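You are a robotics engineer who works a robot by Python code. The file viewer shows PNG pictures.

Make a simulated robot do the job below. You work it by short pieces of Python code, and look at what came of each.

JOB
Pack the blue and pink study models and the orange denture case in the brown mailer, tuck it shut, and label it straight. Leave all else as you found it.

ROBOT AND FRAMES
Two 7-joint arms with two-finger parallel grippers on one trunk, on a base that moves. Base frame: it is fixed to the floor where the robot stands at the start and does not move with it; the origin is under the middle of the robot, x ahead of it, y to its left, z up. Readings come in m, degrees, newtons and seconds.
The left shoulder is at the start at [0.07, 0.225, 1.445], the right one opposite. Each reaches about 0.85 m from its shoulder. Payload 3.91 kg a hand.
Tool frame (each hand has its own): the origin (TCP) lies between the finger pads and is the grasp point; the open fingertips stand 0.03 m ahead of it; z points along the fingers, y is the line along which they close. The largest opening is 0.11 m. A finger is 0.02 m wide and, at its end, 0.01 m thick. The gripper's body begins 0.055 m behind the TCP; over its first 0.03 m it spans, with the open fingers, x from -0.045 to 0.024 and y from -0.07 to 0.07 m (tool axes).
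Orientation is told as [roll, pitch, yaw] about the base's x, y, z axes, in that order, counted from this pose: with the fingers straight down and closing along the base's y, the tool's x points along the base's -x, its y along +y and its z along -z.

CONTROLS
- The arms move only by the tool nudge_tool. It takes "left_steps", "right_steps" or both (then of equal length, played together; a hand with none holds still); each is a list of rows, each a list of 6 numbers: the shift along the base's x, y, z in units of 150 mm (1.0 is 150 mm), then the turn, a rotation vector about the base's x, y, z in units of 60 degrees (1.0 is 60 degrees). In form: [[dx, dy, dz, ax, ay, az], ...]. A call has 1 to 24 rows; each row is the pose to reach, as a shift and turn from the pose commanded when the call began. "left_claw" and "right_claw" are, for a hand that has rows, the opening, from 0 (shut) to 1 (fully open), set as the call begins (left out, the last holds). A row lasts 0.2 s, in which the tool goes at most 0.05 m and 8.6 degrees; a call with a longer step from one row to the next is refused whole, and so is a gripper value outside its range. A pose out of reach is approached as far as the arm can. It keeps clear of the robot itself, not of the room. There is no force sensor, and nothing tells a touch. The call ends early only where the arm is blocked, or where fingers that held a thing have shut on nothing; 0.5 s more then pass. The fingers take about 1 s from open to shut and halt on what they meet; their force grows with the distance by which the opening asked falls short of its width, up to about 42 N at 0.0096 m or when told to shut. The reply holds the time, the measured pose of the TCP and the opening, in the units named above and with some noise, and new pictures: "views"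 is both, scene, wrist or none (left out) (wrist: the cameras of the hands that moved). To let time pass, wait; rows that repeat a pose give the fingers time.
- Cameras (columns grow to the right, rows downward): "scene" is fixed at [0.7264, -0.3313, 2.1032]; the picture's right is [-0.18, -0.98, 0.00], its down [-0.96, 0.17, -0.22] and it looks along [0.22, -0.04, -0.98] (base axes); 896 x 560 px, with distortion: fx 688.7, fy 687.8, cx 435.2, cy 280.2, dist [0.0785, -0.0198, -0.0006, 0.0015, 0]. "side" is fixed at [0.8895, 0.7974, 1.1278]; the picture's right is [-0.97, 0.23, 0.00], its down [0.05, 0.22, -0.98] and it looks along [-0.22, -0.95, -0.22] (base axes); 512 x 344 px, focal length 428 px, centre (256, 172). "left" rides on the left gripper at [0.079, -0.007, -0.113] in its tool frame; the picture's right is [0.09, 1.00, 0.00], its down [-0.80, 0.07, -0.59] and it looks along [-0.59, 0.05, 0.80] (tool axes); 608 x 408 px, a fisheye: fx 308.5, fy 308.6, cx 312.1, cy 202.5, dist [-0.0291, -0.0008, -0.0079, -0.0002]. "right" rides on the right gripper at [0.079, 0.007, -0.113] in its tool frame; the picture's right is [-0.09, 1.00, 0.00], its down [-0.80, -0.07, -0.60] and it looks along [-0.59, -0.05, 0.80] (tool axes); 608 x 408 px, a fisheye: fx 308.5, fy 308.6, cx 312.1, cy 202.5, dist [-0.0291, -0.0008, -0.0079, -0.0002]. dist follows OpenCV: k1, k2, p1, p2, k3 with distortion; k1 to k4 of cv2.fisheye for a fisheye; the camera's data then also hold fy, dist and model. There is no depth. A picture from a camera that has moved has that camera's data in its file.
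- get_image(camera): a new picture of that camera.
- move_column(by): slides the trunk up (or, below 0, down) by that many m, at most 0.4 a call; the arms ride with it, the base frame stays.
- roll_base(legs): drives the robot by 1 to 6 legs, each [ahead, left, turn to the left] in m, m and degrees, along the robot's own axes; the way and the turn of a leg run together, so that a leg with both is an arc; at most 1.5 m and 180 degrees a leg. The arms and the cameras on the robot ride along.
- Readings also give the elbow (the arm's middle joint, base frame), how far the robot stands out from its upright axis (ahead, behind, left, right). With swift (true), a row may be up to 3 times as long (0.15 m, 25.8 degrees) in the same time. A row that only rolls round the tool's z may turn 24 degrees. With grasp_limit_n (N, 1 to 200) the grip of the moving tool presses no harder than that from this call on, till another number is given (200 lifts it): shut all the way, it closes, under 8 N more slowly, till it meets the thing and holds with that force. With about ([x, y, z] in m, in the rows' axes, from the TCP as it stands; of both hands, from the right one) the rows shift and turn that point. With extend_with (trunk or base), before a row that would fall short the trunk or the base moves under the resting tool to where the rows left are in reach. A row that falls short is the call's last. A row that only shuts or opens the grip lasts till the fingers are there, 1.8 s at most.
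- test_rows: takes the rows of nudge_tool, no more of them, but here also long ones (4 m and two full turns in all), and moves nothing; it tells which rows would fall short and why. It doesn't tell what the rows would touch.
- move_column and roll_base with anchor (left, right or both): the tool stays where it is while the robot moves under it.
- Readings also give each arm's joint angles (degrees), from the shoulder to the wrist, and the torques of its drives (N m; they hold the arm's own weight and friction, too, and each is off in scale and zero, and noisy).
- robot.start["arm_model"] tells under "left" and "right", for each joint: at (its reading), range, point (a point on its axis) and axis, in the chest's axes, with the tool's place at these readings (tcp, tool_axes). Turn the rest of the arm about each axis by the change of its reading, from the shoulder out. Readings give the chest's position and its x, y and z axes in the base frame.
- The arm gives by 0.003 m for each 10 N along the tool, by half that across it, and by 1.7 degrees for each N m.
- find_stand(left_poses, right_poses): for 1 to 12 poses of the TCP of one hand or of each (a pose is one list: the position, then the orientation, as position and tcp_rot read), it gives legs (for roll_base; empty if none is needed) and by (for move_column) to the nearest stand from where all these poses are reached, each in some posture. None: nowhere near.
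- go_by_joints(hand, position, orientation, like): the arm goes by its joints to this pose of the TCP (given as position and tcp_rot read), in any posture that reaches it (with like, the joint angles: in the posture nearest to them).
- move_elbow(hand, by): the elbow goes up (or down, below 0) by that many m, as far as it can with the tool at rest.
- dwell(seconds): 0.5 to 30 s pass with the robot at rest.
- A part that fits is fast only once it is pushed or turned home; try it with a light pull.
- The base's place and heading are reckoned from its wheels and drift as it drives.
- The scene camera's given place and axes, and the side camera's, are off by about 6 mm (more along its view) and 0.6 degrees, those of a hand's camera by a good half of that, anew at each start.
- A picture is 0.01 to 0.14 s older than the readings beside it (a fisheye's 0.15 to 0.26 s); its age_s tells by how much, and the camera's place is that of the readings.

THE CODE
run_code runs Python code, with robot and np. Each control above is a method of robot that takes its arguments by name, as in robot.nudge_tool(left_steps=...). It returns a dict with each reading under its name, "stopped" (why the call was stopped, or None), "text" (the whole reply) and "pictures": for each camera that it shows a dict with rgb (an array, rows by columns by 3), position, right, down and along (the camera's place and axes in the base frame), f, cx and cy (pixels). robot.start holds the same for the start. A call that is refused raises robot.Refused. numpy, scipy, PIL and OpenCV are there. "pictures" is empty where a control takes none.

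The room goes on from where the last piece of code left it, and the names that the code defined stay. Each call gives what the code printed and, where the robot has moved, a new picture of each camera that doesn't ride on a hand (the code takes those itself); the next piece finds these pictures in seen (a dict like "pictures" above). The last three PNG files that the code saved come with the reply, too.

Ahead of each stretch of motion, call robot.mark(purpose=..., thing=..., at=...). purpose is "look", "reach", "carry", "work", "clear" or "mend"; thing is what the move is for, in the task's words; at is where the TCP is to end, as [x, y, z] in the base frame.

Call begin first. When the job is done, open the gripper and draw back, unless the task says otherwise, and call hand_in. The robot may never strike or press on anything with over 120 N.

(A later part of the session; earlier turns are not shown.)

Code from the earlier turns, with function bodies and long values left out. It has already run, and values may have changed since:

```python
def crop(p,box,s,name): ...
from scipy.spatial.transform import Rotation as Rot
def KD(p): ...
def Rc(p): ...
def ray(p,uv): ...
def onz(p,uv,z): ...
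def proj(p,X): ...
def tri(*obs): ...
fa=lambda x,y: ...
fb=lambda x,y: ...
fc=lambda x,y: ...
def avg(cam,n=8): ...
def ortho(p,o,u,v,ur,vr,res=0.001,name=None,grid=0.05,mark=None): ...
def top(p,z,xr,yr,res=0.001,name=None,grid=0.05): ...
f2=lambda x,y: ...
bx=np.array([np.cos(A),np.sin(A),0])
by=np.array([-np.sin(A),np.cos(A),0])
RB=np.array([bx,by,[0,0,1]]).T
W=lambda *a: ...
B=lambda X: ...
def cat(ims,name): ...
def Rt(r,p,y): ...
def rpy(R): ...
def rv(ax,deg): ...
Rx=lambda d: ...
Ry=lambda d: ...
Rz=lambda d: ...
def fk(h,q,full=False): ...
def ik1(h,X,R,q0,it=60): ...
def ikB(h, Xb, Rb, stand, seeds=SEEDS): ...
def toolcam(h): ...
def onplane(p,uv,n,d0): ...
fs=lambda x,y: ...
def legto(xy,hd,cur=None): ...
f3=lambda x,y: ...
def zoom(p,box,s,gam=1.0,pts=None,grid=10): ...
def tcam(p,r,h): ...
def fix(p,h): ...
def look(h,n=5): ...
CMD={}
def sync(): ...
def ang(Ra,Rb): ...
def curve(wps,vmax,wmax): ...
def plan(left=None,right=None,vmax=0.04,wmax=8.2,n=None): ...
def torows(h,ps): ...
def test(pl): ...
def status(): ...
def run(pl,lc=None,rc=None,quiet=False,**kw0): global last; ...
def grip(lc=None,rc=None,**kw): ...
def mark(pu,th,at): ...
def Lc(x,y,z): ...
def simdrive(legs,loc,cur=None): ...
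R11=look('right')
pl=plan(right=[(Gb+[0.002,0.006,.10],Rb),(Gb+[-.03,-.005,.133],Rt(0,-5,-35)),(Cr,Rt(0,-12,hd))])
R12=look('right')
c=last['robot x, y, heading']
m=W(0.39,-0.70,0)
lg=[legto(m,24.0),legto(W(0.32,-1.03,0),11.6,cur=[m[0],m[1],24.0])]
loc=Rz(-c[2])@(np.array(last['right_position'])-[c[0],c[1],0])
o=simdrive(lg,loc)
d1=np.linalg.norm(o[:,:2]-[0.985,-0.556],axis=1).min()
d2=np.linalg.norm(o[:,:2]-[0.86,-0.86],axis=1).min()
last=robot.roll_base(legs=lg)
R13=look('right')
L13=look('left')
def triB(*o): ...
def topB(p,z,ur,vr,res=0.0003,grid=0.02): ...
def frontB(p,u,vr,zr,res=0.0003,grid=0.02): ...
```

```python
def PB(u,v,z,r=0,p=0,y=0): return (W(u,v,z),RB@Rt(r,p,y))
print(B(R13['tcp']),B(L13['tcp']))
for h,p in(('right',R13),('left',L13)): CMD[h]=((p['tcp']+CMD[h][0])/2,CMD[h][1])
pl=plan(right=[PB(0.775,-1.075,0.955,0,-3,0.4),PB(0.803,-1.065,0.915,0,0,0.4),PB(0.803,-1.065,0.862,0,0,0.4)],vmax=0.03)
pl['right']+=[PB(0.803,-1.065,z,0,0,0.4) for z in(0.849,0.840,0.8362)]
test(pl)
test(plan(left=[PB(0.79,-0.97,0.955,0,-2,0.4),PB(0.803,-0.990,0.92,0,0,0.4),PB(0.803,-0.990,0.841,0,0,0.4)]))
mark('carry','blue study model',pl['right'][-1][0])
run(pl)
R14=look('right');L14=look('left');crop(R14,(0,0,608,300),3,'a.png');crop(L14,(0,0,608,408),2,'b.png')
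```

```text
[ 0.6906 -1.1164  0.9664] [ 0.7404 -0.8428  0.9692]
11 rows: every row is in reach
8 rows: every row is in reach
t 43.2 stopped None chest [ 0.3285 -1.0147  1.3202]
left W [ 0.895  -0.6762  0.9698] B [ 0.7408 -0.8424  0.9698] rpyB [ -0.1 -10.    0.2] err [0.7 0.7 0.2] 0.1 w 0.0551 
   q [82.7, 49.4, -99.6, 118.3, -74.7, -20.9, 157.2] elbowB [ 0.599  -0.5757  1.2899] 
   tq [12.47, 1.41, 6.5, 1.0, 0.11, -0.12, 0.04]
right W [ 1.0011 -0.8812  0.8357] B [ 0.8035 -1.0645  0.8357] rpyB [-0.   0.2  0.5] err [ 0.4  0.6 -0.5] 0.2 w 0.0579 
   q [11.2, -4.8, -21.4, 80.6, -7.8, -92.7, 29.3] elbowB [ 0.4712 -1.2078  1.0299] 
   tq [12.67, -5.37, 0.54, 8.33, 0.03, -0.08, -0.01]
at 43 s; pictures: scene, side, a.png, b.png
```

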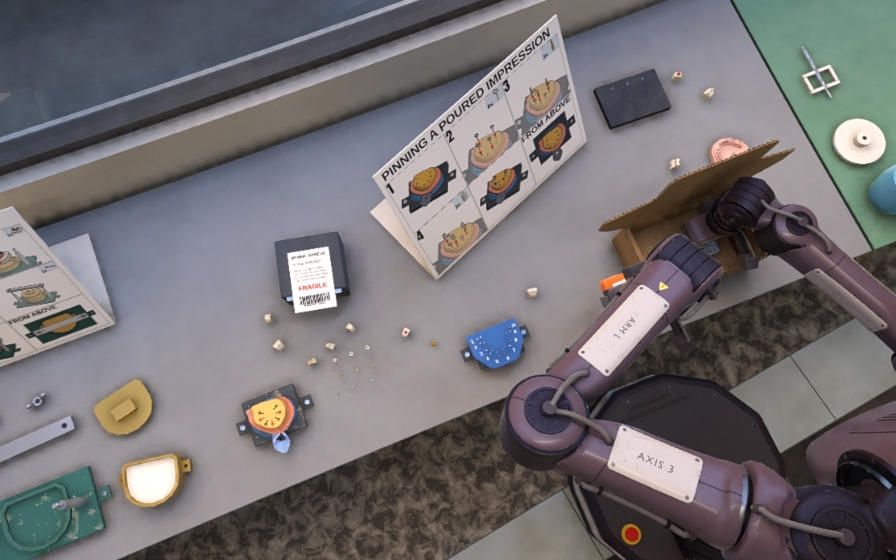

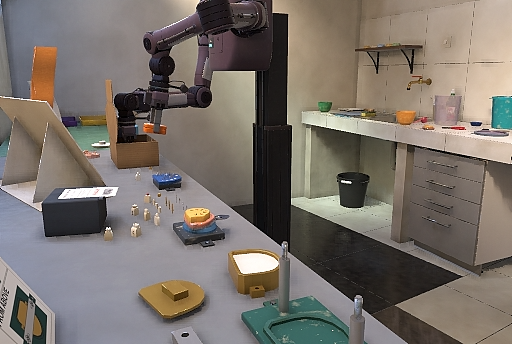

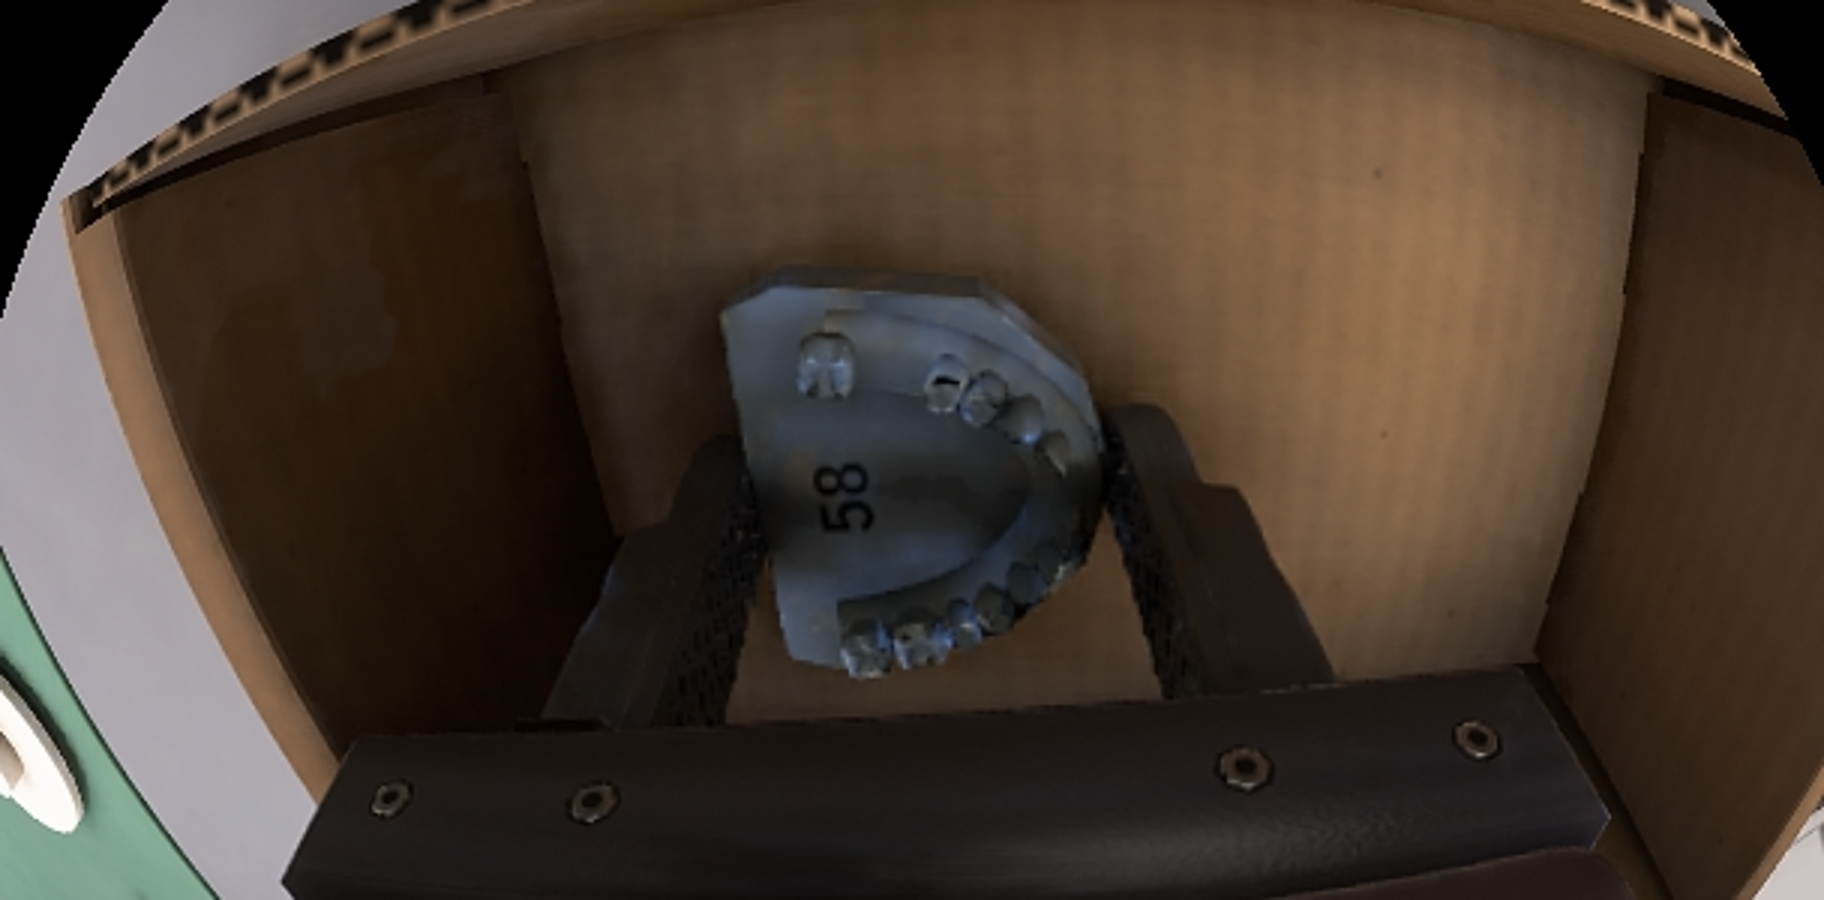

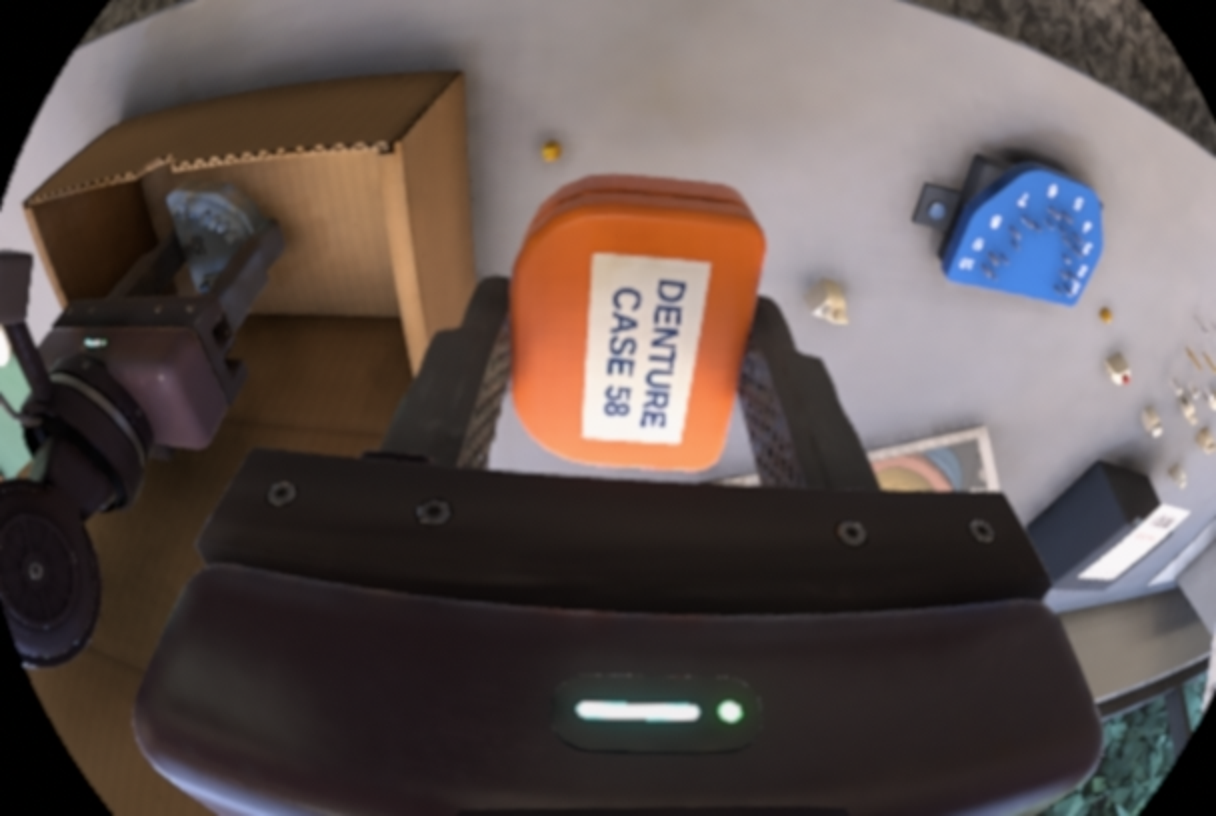

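```python
mark('clear','blue study model',W(0.80,-1.065,0.93))
grip(rc=0.072,quiet=True)
pr=plan(right=[PB(0.802,-1.065,0.915,0,0,0.4),PB(0.795,-1.11,0.95,0,-4,8),PB(0.795,-1.22,0.95,0,-10,30),PB(0.83,-1.29,0.94,0,-15,55)],n=13)['right']
plf=plan(left=[PB(0.79,-0.96,0.958,0,-2,0.4),PB(0.803,-0.989,0.925,0,0,0.4)],n=8)['left']
pl={'right':pr,'left':[CMD['left']]*5+plf};test(pl)
print([round(np.linalg.norm((a[0]-b[0])[:2]),3) for a,b in zip(pl['left'],pl['right'])])
mark('carry','orange denture case (right hand reaches for the pink study model)',W(0.803,-0.989,0.84))
run(pl)
R15=look('right');L15=look('left');crop(R15,(0,0,608,408),2.5,'a.png');crop(L15,(0,0,608,408),2.5,'b.png')
cat([topB(L15,0.818,(0.68,0.90),(-1.17,-0.90)),topB(R15,0.815,(0.84,1.04),(-1.30,-1.10))],'c.png');print(B(R15['tcp']),B(L15['tcp']))
```

```text
13 rows: right hand would fall short: row 4, 5, 6, 7, 8, 9, 10, 11, 12, 13 (row 4: the arm would meet the robot's body; short by 0.019 m and 3.0 degrees; another posture of the arm reaches the last pose; with extend_with the robot looks for a place from which the rows are in reach)
[np.float64(0.231), np.float64(0.231), np.float64(0.231), np.float64(0.248), np.float64(0.275), np.float64(0.292), np.float64(0.299), np.float64(0.307), np.float64(0.307), np.float64(0.305), np.float64(0.302), np.float64(0.302), np.float64(0.302)]
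t 45.5 stopped None chest [ 0.3284 -1.0149  1.3202]
left W [ 0.8951 -0.6764  0.9699] B [ 0.7408 -0.8426  0.9699] rpyB [ -0.1 -10.    0.2] err [-90.4 130.9  44.9] 10.0 w 0.0551 
   q [82.7, 49.4, -99.6, 118.3, -74.7, -20.9, 157.2] elbowB [ 0.599  -0.5757  1.2899] 
   tq [12.77, 1.86, 6.31, 0.88, 0.16, -0.09, 0.01]
right W [ 0.9985 -0.8879  0.925 ] B [ 0.7996 -1.0705  0.925 ] rpyB [-0.  -1.   1.9] err [-73.9 208.9 -15. ] 54.8 w 0.0721 
   q [10.8, -6.1, -19.8, 94.5, -8.6, -105.9, 27.0] elbowB [ 0.4693 -1.2036  1.0337] 
   tq [12.24, -5.24, -0.22, 7.65, 0.15, -0.03, 0.08]
[ 0.8009 -1.0716  0.9239] [ 0.7399 -0.8418  0.9692]
at 45 s; pictures: scene, side, a.png, b.png, c.png
```

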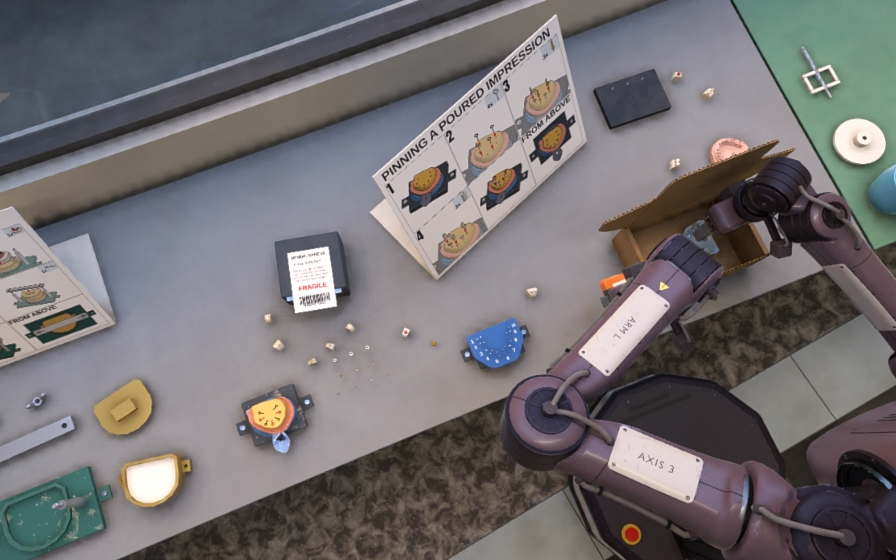

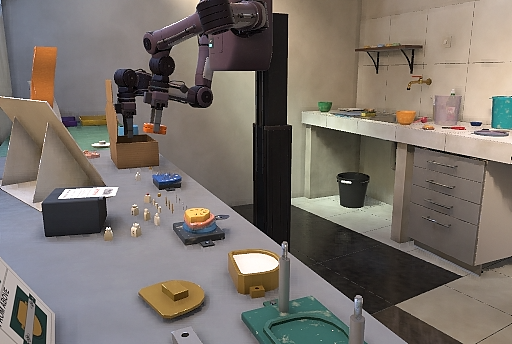

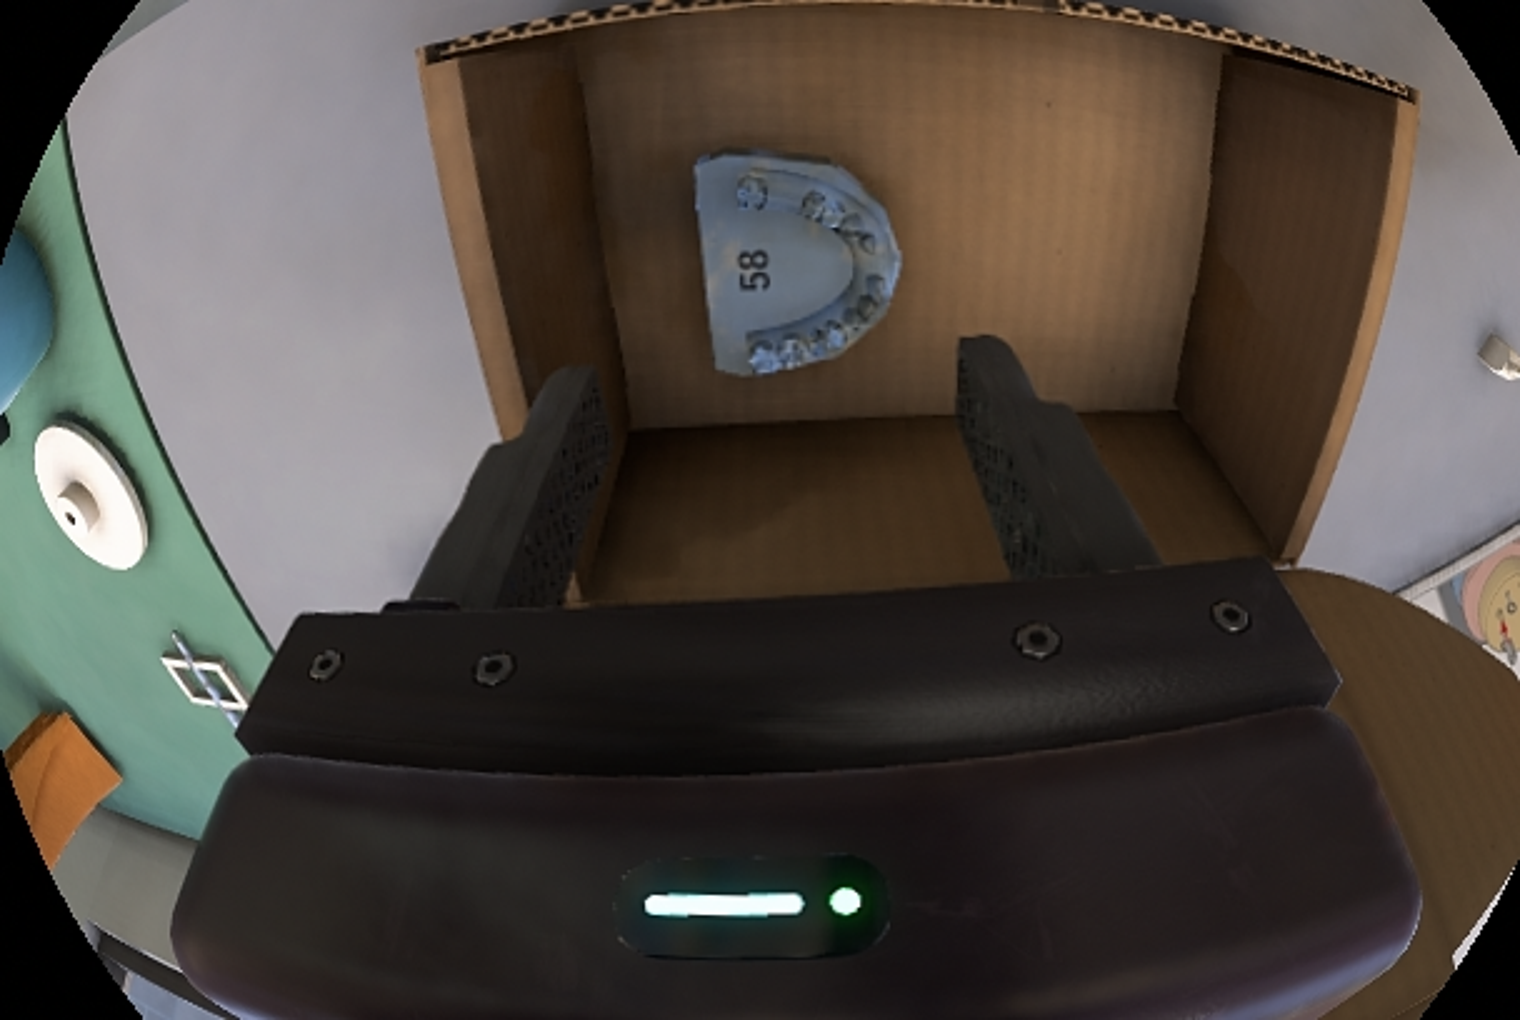

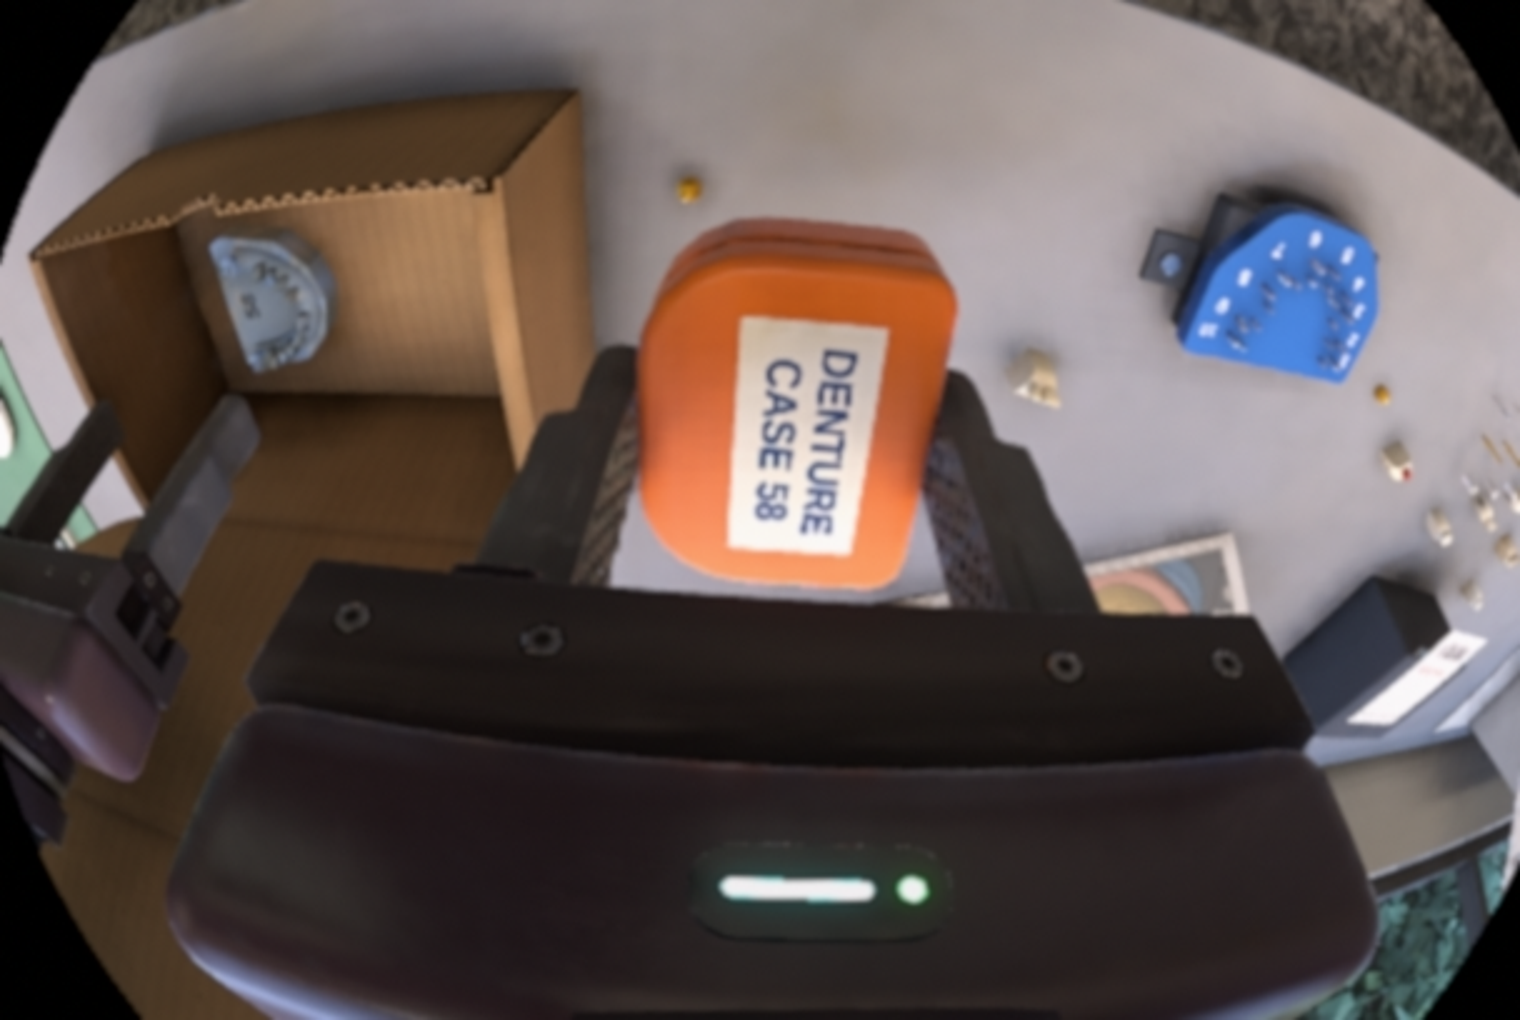

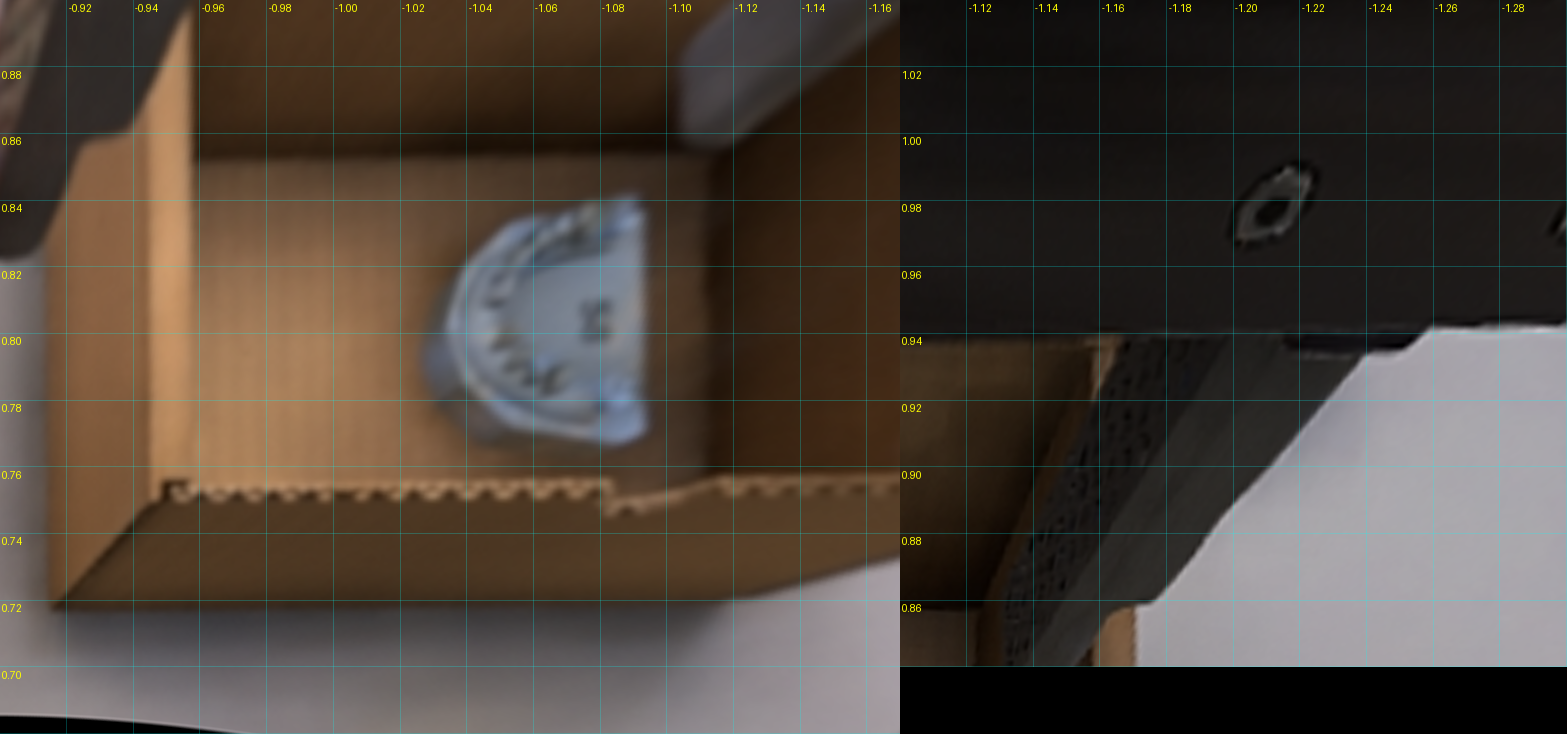

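```python
print(last['text'][-700:])
def test(pl,show=True):
    kw={}
    for h,ps in pl.items():
        if len(ps)>24: ps=[ps[int(round(i))] for i in np.linspace(0,len(ps)-1,24)]
        kw[h+'_steps']=torows(h,ps)
    t=robot.test_rows(**kw)['text']
    if show or 'every row is in reach' not in t: print(len(list(pl.values())[0]),'rows:',t)
    return 'every row is in reach' in t
def run(pl,lc=None,rc=None,quiet=False,check=True,**kw0):
    global last
    if check: assert test(pl,False),'not in reach; nothing moved'
    n=len(list(pl.values())[0]);k=int(np.ceil(n/24));m=int(np.ceil(n/k))
    for i in range(0,n,m):
        kw=dict(kw0)
        for h,ps in pl.items(): kw[h+'_steps']=torows(h,ps[i:i+m])
        if lc is not None: kw['left_claw']=min(1,lc/.11)
        if rc is not None: kw['right_claw']=min(1,rc/.11)
        last=robot.nudge_tool(**kw)
        if last['stopped'] or 'short' in last['text']:
            print(last['text'][-500:]);sync();status();raise RuntimeError('call ended early')
        for h,ps in pl.items(): CMD[h]=ps[i:i+m][-1]
    if not quiet: status()
    return True
def grip(lc=None,rc=None,**kw):
    return run({h:[CMD[h]] for h,c in(('left',lc),('right',rc)) if c is not None},lc,rc,check=False,**kw)
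sync()
for h,p in(('right',R15),('left',L15)): CMD[h]=((p['tcp']+CMD[h][0])/2,CMD[h][1])
pr=plan(right=[PB(0.797,-1.085,0.942,0,-8,2),PB(0.795,-1.14,0.948,0,-14,8),PB(0.80,-1.23,0.935,0,-15,30),PB(0.835,-1.29,0.91,0,-15,55)],n=11)['right']
plf=plan(left=[PB(0.79,-0.96,0.958,0,-2,0.4),PB(0.803,-0.988,0.925,0,0,0.4)],n=8)['left']
pl={'right':pr,'left':[CMD['left']]*3+plf};test(pl)
cat([topB(R13,0.816,(0.84,1.04),(-1.30,-1.10)),topB(R15,0.891,(0.68,0.90),(-1.17,-0.90))],'a.png')
```

```text
_joint angles: [10.8, -6.1, -19.8, 94.5, -8.6, -105.9, 27.0]
right_joint torques: [12.24, -5.24, -0.22, 7.65, 0.15, -0.03, 0.08]
right_elbow: [0.7017, -1.0847, 1.0337]
right hand out of reach, approached as far as the arm can: row 4 (row 4: the arm would meet the robot's body; short by 0.02 m and 3.0 degrees)
left joints allow a turn about the tool's z of: [340.0, -10.0]
right joints allow a turn about the tool's z of: [190.0, 0.0]
trunk travel left (down, up): [-0.815, 0.125]
robot x, y, heading: [0.5225, -0.9288, 11.6]
stands out: [0.524, 0.265, 0.509, 0.284]
chest position: [0.5258, -0.9281, 1.3202]
chest axes: [[0.9794, 0.2019, -0.0037], [-0.2019, 0.9794, -0.0009], [0.0034, 0.0017, 1.0]]
11 rows: right hand would fall short: row 4, 5, 6, 7, 8, 9, 10, 11 (row 4: the arm would meet the robot's body; short by 0.028 m and 5.0 degrees; another posture of the arm reaches the last pose; with extend_with the robot looks for a place from which the rows are in reach)
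at 45 s; pictures: scene, side, a.png
```

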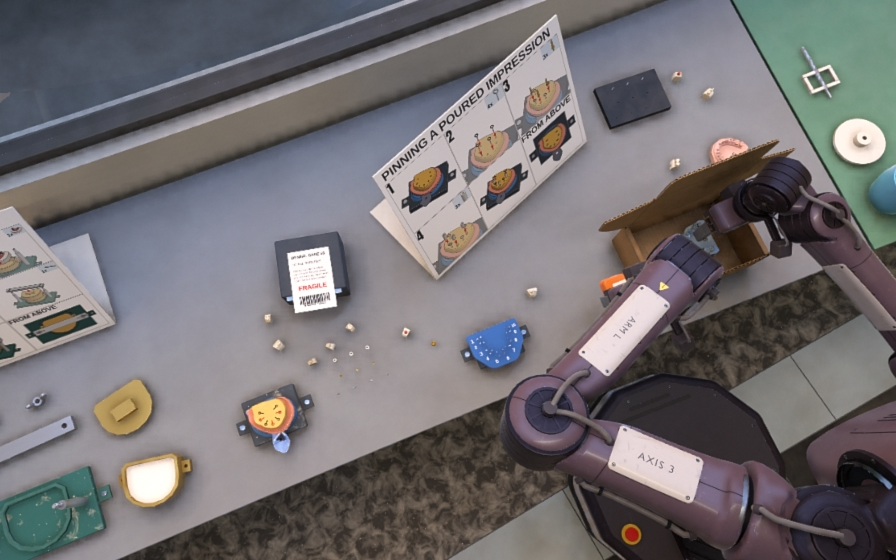

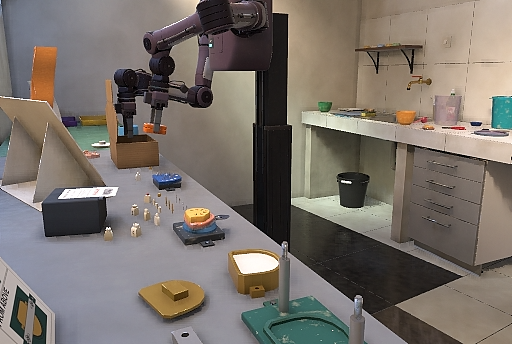

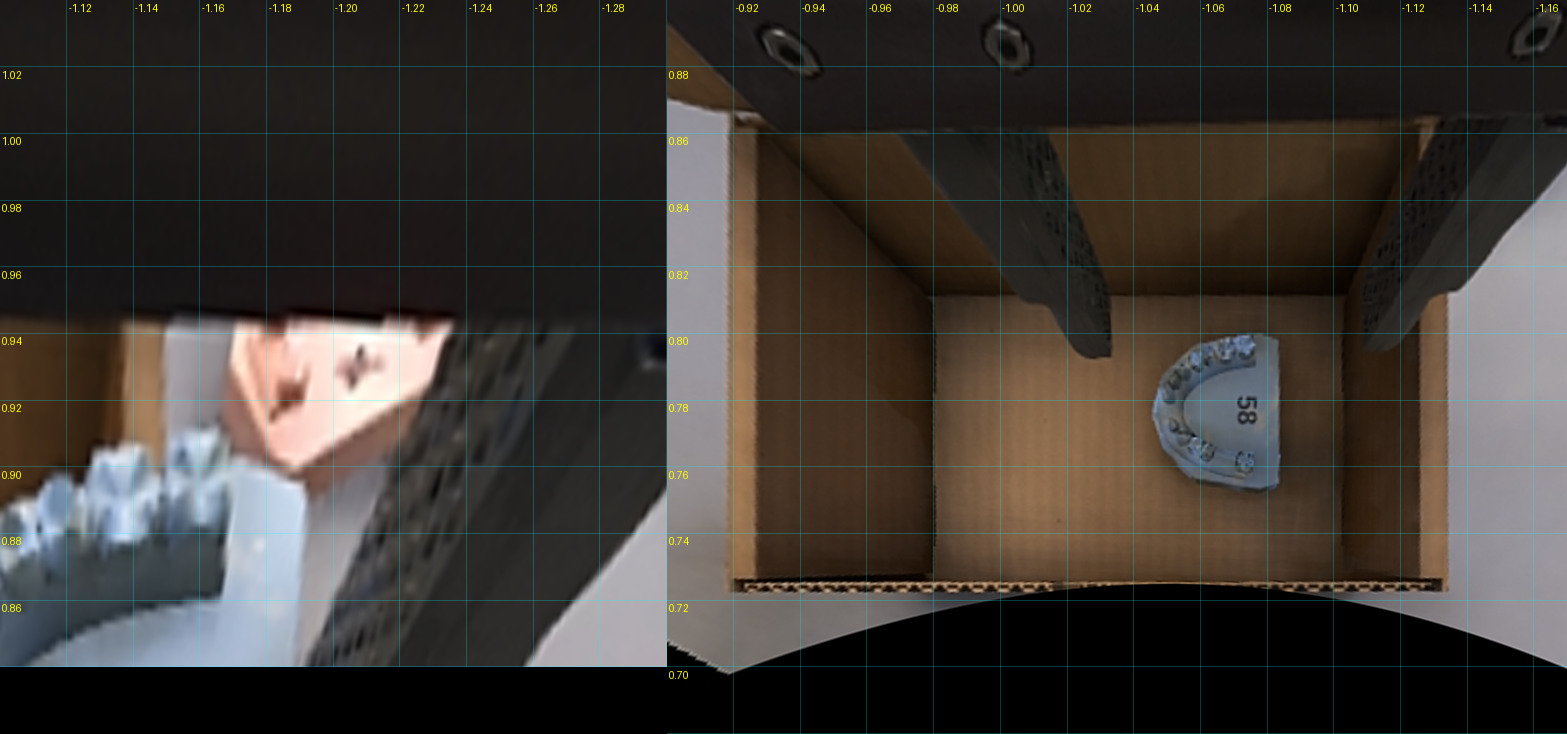

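```python
mark('reach','pink study model',W(0.940,-1.2013,0.833))
last=robot.move_elbow(hand='right',by=0.25);status();print(last['text'][-520:-250])
pr=plan(right=[PB(0.797,-1.085,0.942,0,0,4),PB(0.797,-1.15,0.948,0,0,18),PB(0.80,-1.24,0.94,0,0,45),PB(0.83,-1.295,0.925,0,0,85),PB(0.86,-1.295,0.915,0,0,110)],n=15)['right']
plf=plan(left=[PB(0.79,-0.96,0.958,0,-2,0.2),PB(0.803,-0.988,0.925,0,0,0.2)],n=10)['left']
pl={'right':pr,'left':[CMD['left']]*5+plf};test(pl)
print([round(np.linalg.norm((a[0]-b[0])[:2]),3) for a,b in zip(pl['left'],pl['right'])])
for st in [(0.325,-1.015,1.32,0),(0.37,-1.015,1.32,0),(0.40,-1.015,1.32,0)]: print(st,ikB('right',(0.94,-1.2013,0.833),Rt(0,0,119),st,[[80,30,-100,65,-70,0,10]]))
```

```text
t 45.9 stopped None chest [ 0.3283 -1.0147  1.3202]
left W [ 0.8949 -0.6763  0.9699] B [ 0.7406 -0.8424  0.9699] rpyB [ -0.1 -10.    0.2] err [ 0.3 -0.2  0.4] 0.0 w 0.0551 
   q [82.7, 49.4, -99.6, 118.3, -74.7, -20.9, 157.2] elbowB [ 0.599  -0.5757  1.2899] 
   tq [12.76, 1.49, 6.26, 1.12, 0.11, -0.1, 0.04]
right W [ 0.9983 -0.8876  0.9251] B [ 0.7994 -1.0702  0.9251] rpyB [-0.  -1.   1.9] err [-1.   0.7  0.6] 0.0 w 0.0721 
   q [10.8, -6.1, -19.8, 94.5, -8.6, -105.9, 27.0] elbowB [ 0.4693 -1.2036  1.0337] 
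   tq [11.78, -4.71, 0.08, 7.84, 0.07, 0.04, 0.02]
gripper_width: 0.0721
right_joint angles: [10.8, -6.1, -19.8, 94.5, -8.6, -105.9, 27.0]
right_joint torques: [11.78, -4.71, 0.08, 7.84, 0.07, 0.04, 0.02]
right_elbow: [0.7017, -1.0847, 1.0337]
right hand out of reach, approached as far as the arm can: row 1
trunk travel
15 rows: right hand would fall short: row 1, 2, 3, 4, 5, 6, 7, 8, 9, 10, 11, 12, 13, 14, 15 (row 1: the arm would meet the robot's body; short by 0.019 m and 2.0 degrees; another posture of the arm reaches the last pose; with extend_with the robot looks for a place from which the rows are in reach)
[np.float64(0.246), np.float64(0.28), np.float64(0.316), np.float64(0.347), np.float64(0.375), np.float64(0.388), np.float64(0.385), np.float64(0.381), np.float64(0.376), np.float64(0.368), np.float64(0.357), np.float64(0.341), np.float64(0.328), np.float64(0.318), np.float64(0.312)]
(0.325, -1.015, 1.32, 0) (array([  71.,    4., -110.,   21.,  -64.,   12.,   -6.]), np.float64(0.0), 19)
(0.37, -1.015, 1.32, 0) (array([ 69.,  20., -97.,  49., -66.,  -6.,  -0.]), np.float64(0.0), 18)
(0.4, -1.015, 1.32, 0) (array([ 68.,  26., -97.,  61., -66.,  -9.,   5.]), np.float64(0.0), 18)
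at 46 s; pictures: scene, side
```

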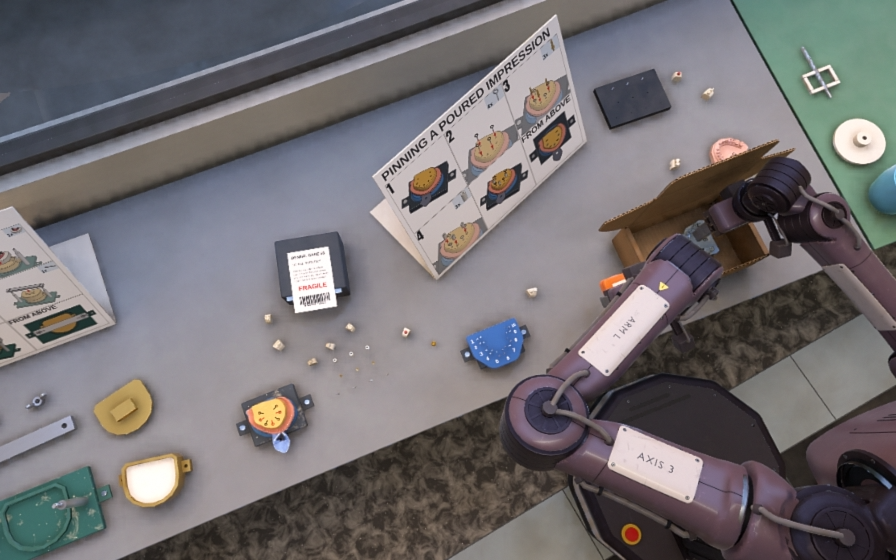

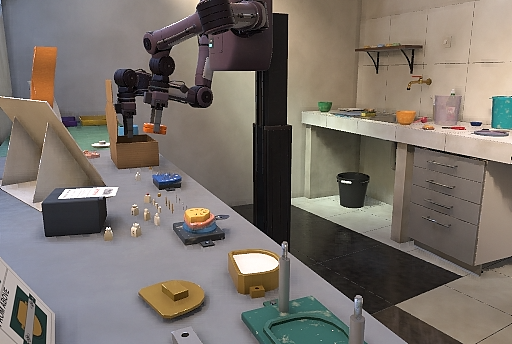

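```python
def chestT():
    return np.array(last['chest position']),np.array(last['chest axes']).T
def family(h,pose,q0,steps=40,dirn=1,stand=None):
    c,Cm=chestT() if stand is None else (W(stand[0]+.009,stand[1],stand[2]),RB@Rz(stand[3]))
    X=Cm.T@(pose[0]-c);R=Cm.T@pose[1];q=np.array(q0,float);out=[];prev=None
    for s in range(steps):
        for k in range(25):
            x,r,pts,axs=fk(h,q,True);e=np.r_[X-x,0.2*Rot.from_matrix(R@r.T).as_rotvec()];J=np.r_[np.cross(axs,x-pts).T,0.2*axs.T]
            if np.linalg.norm(e)<1e-4:break
            dq=J.T@np.linalg.solve(J@J.T+1e-5*np.eye(6),e);q=q+np.degrees(dq*min(1,.2/abs(dq).max()))
        out.append((q.round(0),B(c+Cm@pts[3]).round(2),B(c+Cm@pts[4]).round(2),round(np.linalg.norm(e),3)))
        n=np.linalg.svd(J)[2][-1]
        n=n*np.sign(-n[2]*dirn) if prev is None else n*np.sign(n@prev);prev=n;q=q+n*10
    return out
for ps in [CMD['right'],PB(0.82,-1.22,0.93,0,-35,10)]:
    print()
    for o in family('right',ps,last['right_joint angles'],26)[::2]: print(*o)
for t in (25,32,40):
    Rl=lambda y,t=t:RB@Ry(-t)@Rt(0,0,y)
    pr=plan(right=[(W(0.80,-1.085,0.940),RB@Rt(0,-10,0)),(W(0.81,-1.16,0.942),RB@Rt(0,-t+4,0)),(W(0.815,-1.24,0.925),Rl(20)),(W(0.84,-1.295,0.905),Rl(60)),PB(0.88,-1.295,0.90,0,0,115)])
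    print(t);test(pr)
```

```text
[  12.   -6.  -19.   93.   -9. -105.   27.] [ 0.47 -1.2   1.03] [ 0.73 -1.11  1.09] 0.0
[  13.   -3.  -25.   93.    7. -105.   16.] [ 0.48 -1.21  1.03] [ 0.73 -1.09  1.09] 0.0
[  15.   -1.  -30.   92.   23. -106.    6.] [ 0.49 -1.23  1.03] [ 0.73 -1.08  1.09] 0.0
[  18.    1.  -36.   91.   39. -107.   -5.] [ 0.5  -1.24  1.04] [ 0.73 -1.07  1.09] 0.0
[  22.    3.  -42.   88.   54. -110.  -15.] [ 0.52 -1.24  1.05] [ 0.73 -1.06  1.09] 0.0
[  26.    5.  -48.   85.   69. -113.  -24.] [ 0.54 -1.25  1.06] [ 0.73 -1.05  1.08] 0.0
[  32.    7.  -56.   81.   82. -119.  -32.] [ 0.56 -1.26  1.07] [ 0.74 -1.04  1.08] 0.0
[  39.    9.  -66.   77.   94. -128.  -37.] [ 0.59 -1.27  1.09] [ 0.75 -1.04  1.07] 0.0
[  46.   11.  -77.   74.  103. -138.  -39.] [ 0.61 -1.28  1.12] [ 0.76 -1.04  1.06] 0.0
[  54.   12.  -90.   71.  111. -149.  -39.] [ 0.63 -1.28  1.14] [ 0.77 -1.05  1.05] 0.0
[  61.   11. -102.   68.  118. -160.  -37.] [ 0.65 -1.28  1.17] [ 0.78 -1.06  1.04] 0.0
[  68.    9. -115.   65.  125. -171.  -33.] [ 0.67 -1.27  1.2 ] [ 0.79 -1.06  1.04] 0.0
[  74.    5. -127.   62.  132. -182.  -29.] [ 0.68 -1.25  1.23] [ 0.8  -1.07  1.04] 0.0

[-10.  -1.   5. 113. -23. -68.   9.] [ 0.36 -1.24  1.02] [ 0.64 -1.26  1.07] 0.0
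[ -8.   7.   3. 113. -32. -66.  24.] [ 0.37 -1.28  1.02] [ 0.65 -1.28  1.07] 0.0
[ -7.  16.  -1. 112. -39. -63.  40.] [ 0.38 -1.32  1.03] [ 0.66 -1.29  1.08] 0.0
[ -3.  26.  -8. 112. -43. -59.  54.] [ 0.4  -1.37  1.05] [ 0.67 -1.3   1.1 ] 0.0
[  1.  37. -16. 112. -44. -55.  67.] [ 0.42 -1.41  1.08] [ 0.68 -1.3   1.11] 0.0
[  8.  46. -27. 112. -43. -51.  78.] [ 0.44 -1.45  1.11] [ 0.69 -1.3   1.12] 0.0
[ 18.  53. -40. 112. -41. -47.  87.] [ 0.47 -1.47  1.14] [ 0.69 -1.3   1.13] 0.0
[ 29.  58. -54. 112. -39. -45.  94.] [ 0.49 -1.49  1.17] [ 0.69 -1.3   1.13] 0.0
[ 41.  61. -68. 112. -37. -42.  99.] [ 0.51 -1.49  1.2 ] [ 0.7  -1.29  1.14] 0.0
[ 53.  62. -82. 113. -34. -40. 104.] [ 0.52 -1.5   1.23] [ 0.7  -1.29  1.14] 0.0
[ 66.  62. -97. 113. -32. -39. 109.] [ 0.54 -1.49  1.25] [ 0.7  -1.29  1.14] 0.0
[  78.   60. -111.  113.  -29.  -37.  114.] [ 0.56 -1.49  1.28] [ 0.7  -1.28  1.15] 0.0
[  89.   56. -126.  113.  -26.  -35.  120.] [ 0.58 -1.48  1.31] [ 0.7  -1.28  1.15] 0.0
25
19 rows: every row is in reach
32
20 rows: every row is in reach
40
21 rows: every row is in reach
at 46 s; pictures: scene, side
```

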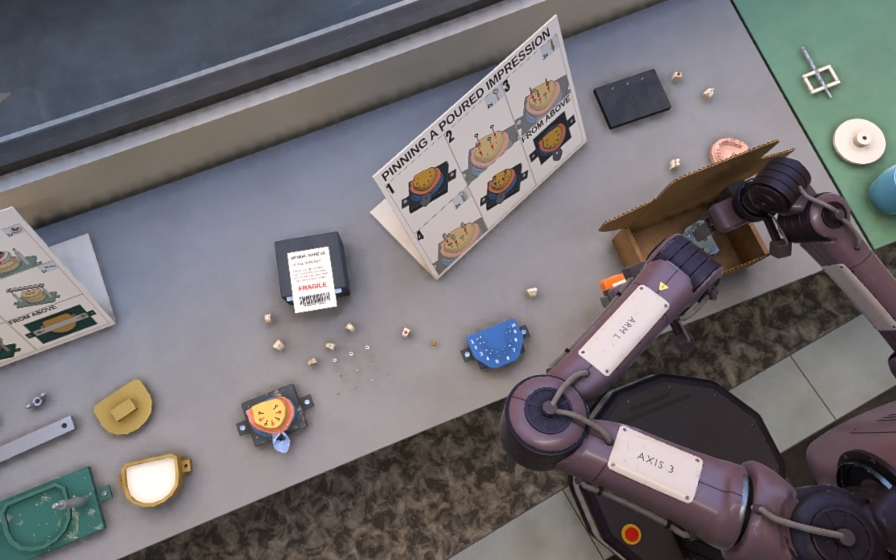

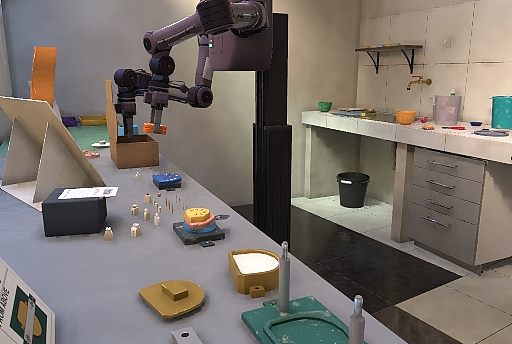

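```python
Rl=lambda y,t=30:RB@Ry(-t)@Rt(0,0,y)
pr=plan(right=[(W(0.80,-1.085,0.941),RB@Rt(0,-10,0)),(W(0.81,-1.16,0.943),RB@Rt(0,-24,0)),(W(0.815,-1.25,0.92),Rl(20))],n=10)['right']
plf=plan(left=[PB(0.79,-0.96,0.958,0,-2,0.2),PB(0.803,-0.988,0.922,0,0,0.2)],n=8)['left']
pl={'right':pr,'left':[CMD['left']]*2+plf}
d=[round(float(np.linalg.norm((a[0]-b[0])[:2])),3) for a,b in zip(pl['left'],pl['right'])];print(d);assert min(d)>0.17
mark('carry','orange denture case (right hand reaches for the pink study model)',W(0.803,-0.988,0.84))
run(pl)
R16=look('right');L16=look('left');crop(R16,(0,0,608,408),2.5,'a.png');crop(L16,(0,0,608,408),2.5,'b.png')
cat([topB(L16,0.818,(0.68,0.90),(-1.17,-0.90)),topB(R16,0.816,(0.84,1.04),(-1.30,-1.10))],'c.png');print(B(R16['tcp']),B(L16['tcp']))
```

```text
[0.238, 0.247, 0.252, 0.252, 0.252, 0.252, 0.251, 0.251, 0.258, 0.262]
t 49.1 stopped None chest [ 0.3294 -1.0177  1.3201]
left W [ 0.9857 -0.8072  0.9225] B [ 0.8033 -0.9889  0.9225] rpyB [ 0.  -0.3  0.4] err [ 0.4 -0.8  0.5] 0.4 w 0.0551 
   q [82.9, 13.4, -105.7, 80.8, -71.7, -4.6, 158.0] elbowB [ 0.6896 -0.7441  1.2807] 
   tq [16.91, 0.79, 6.6, 0.34, -0.03, 0.04, 0.07]
right W [ 1.0494 -1.0608  0.9194] B [ 0.8147 -1.2501  0.9194] rpyB [-10.8 -27.9  22.8] err [-0.3 -0.2 -0.6] 0.4 w 0.0721 
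   q [-8.5, 7.7, 2.6, 112.5, -26.2, -72.1, 7.9] elbowB [ 0.3683 -1.2829  1.0245] 
   tq [8.23, 2.25, 1.4, 8.13, 0.43, 0.5, 0.05]
[ 0.817  -1.2502  0.9193] [ 0.8029 -0.9882  0.9217]
at 49 s; pictures: scene, side, a.png, b.png, c.png
```

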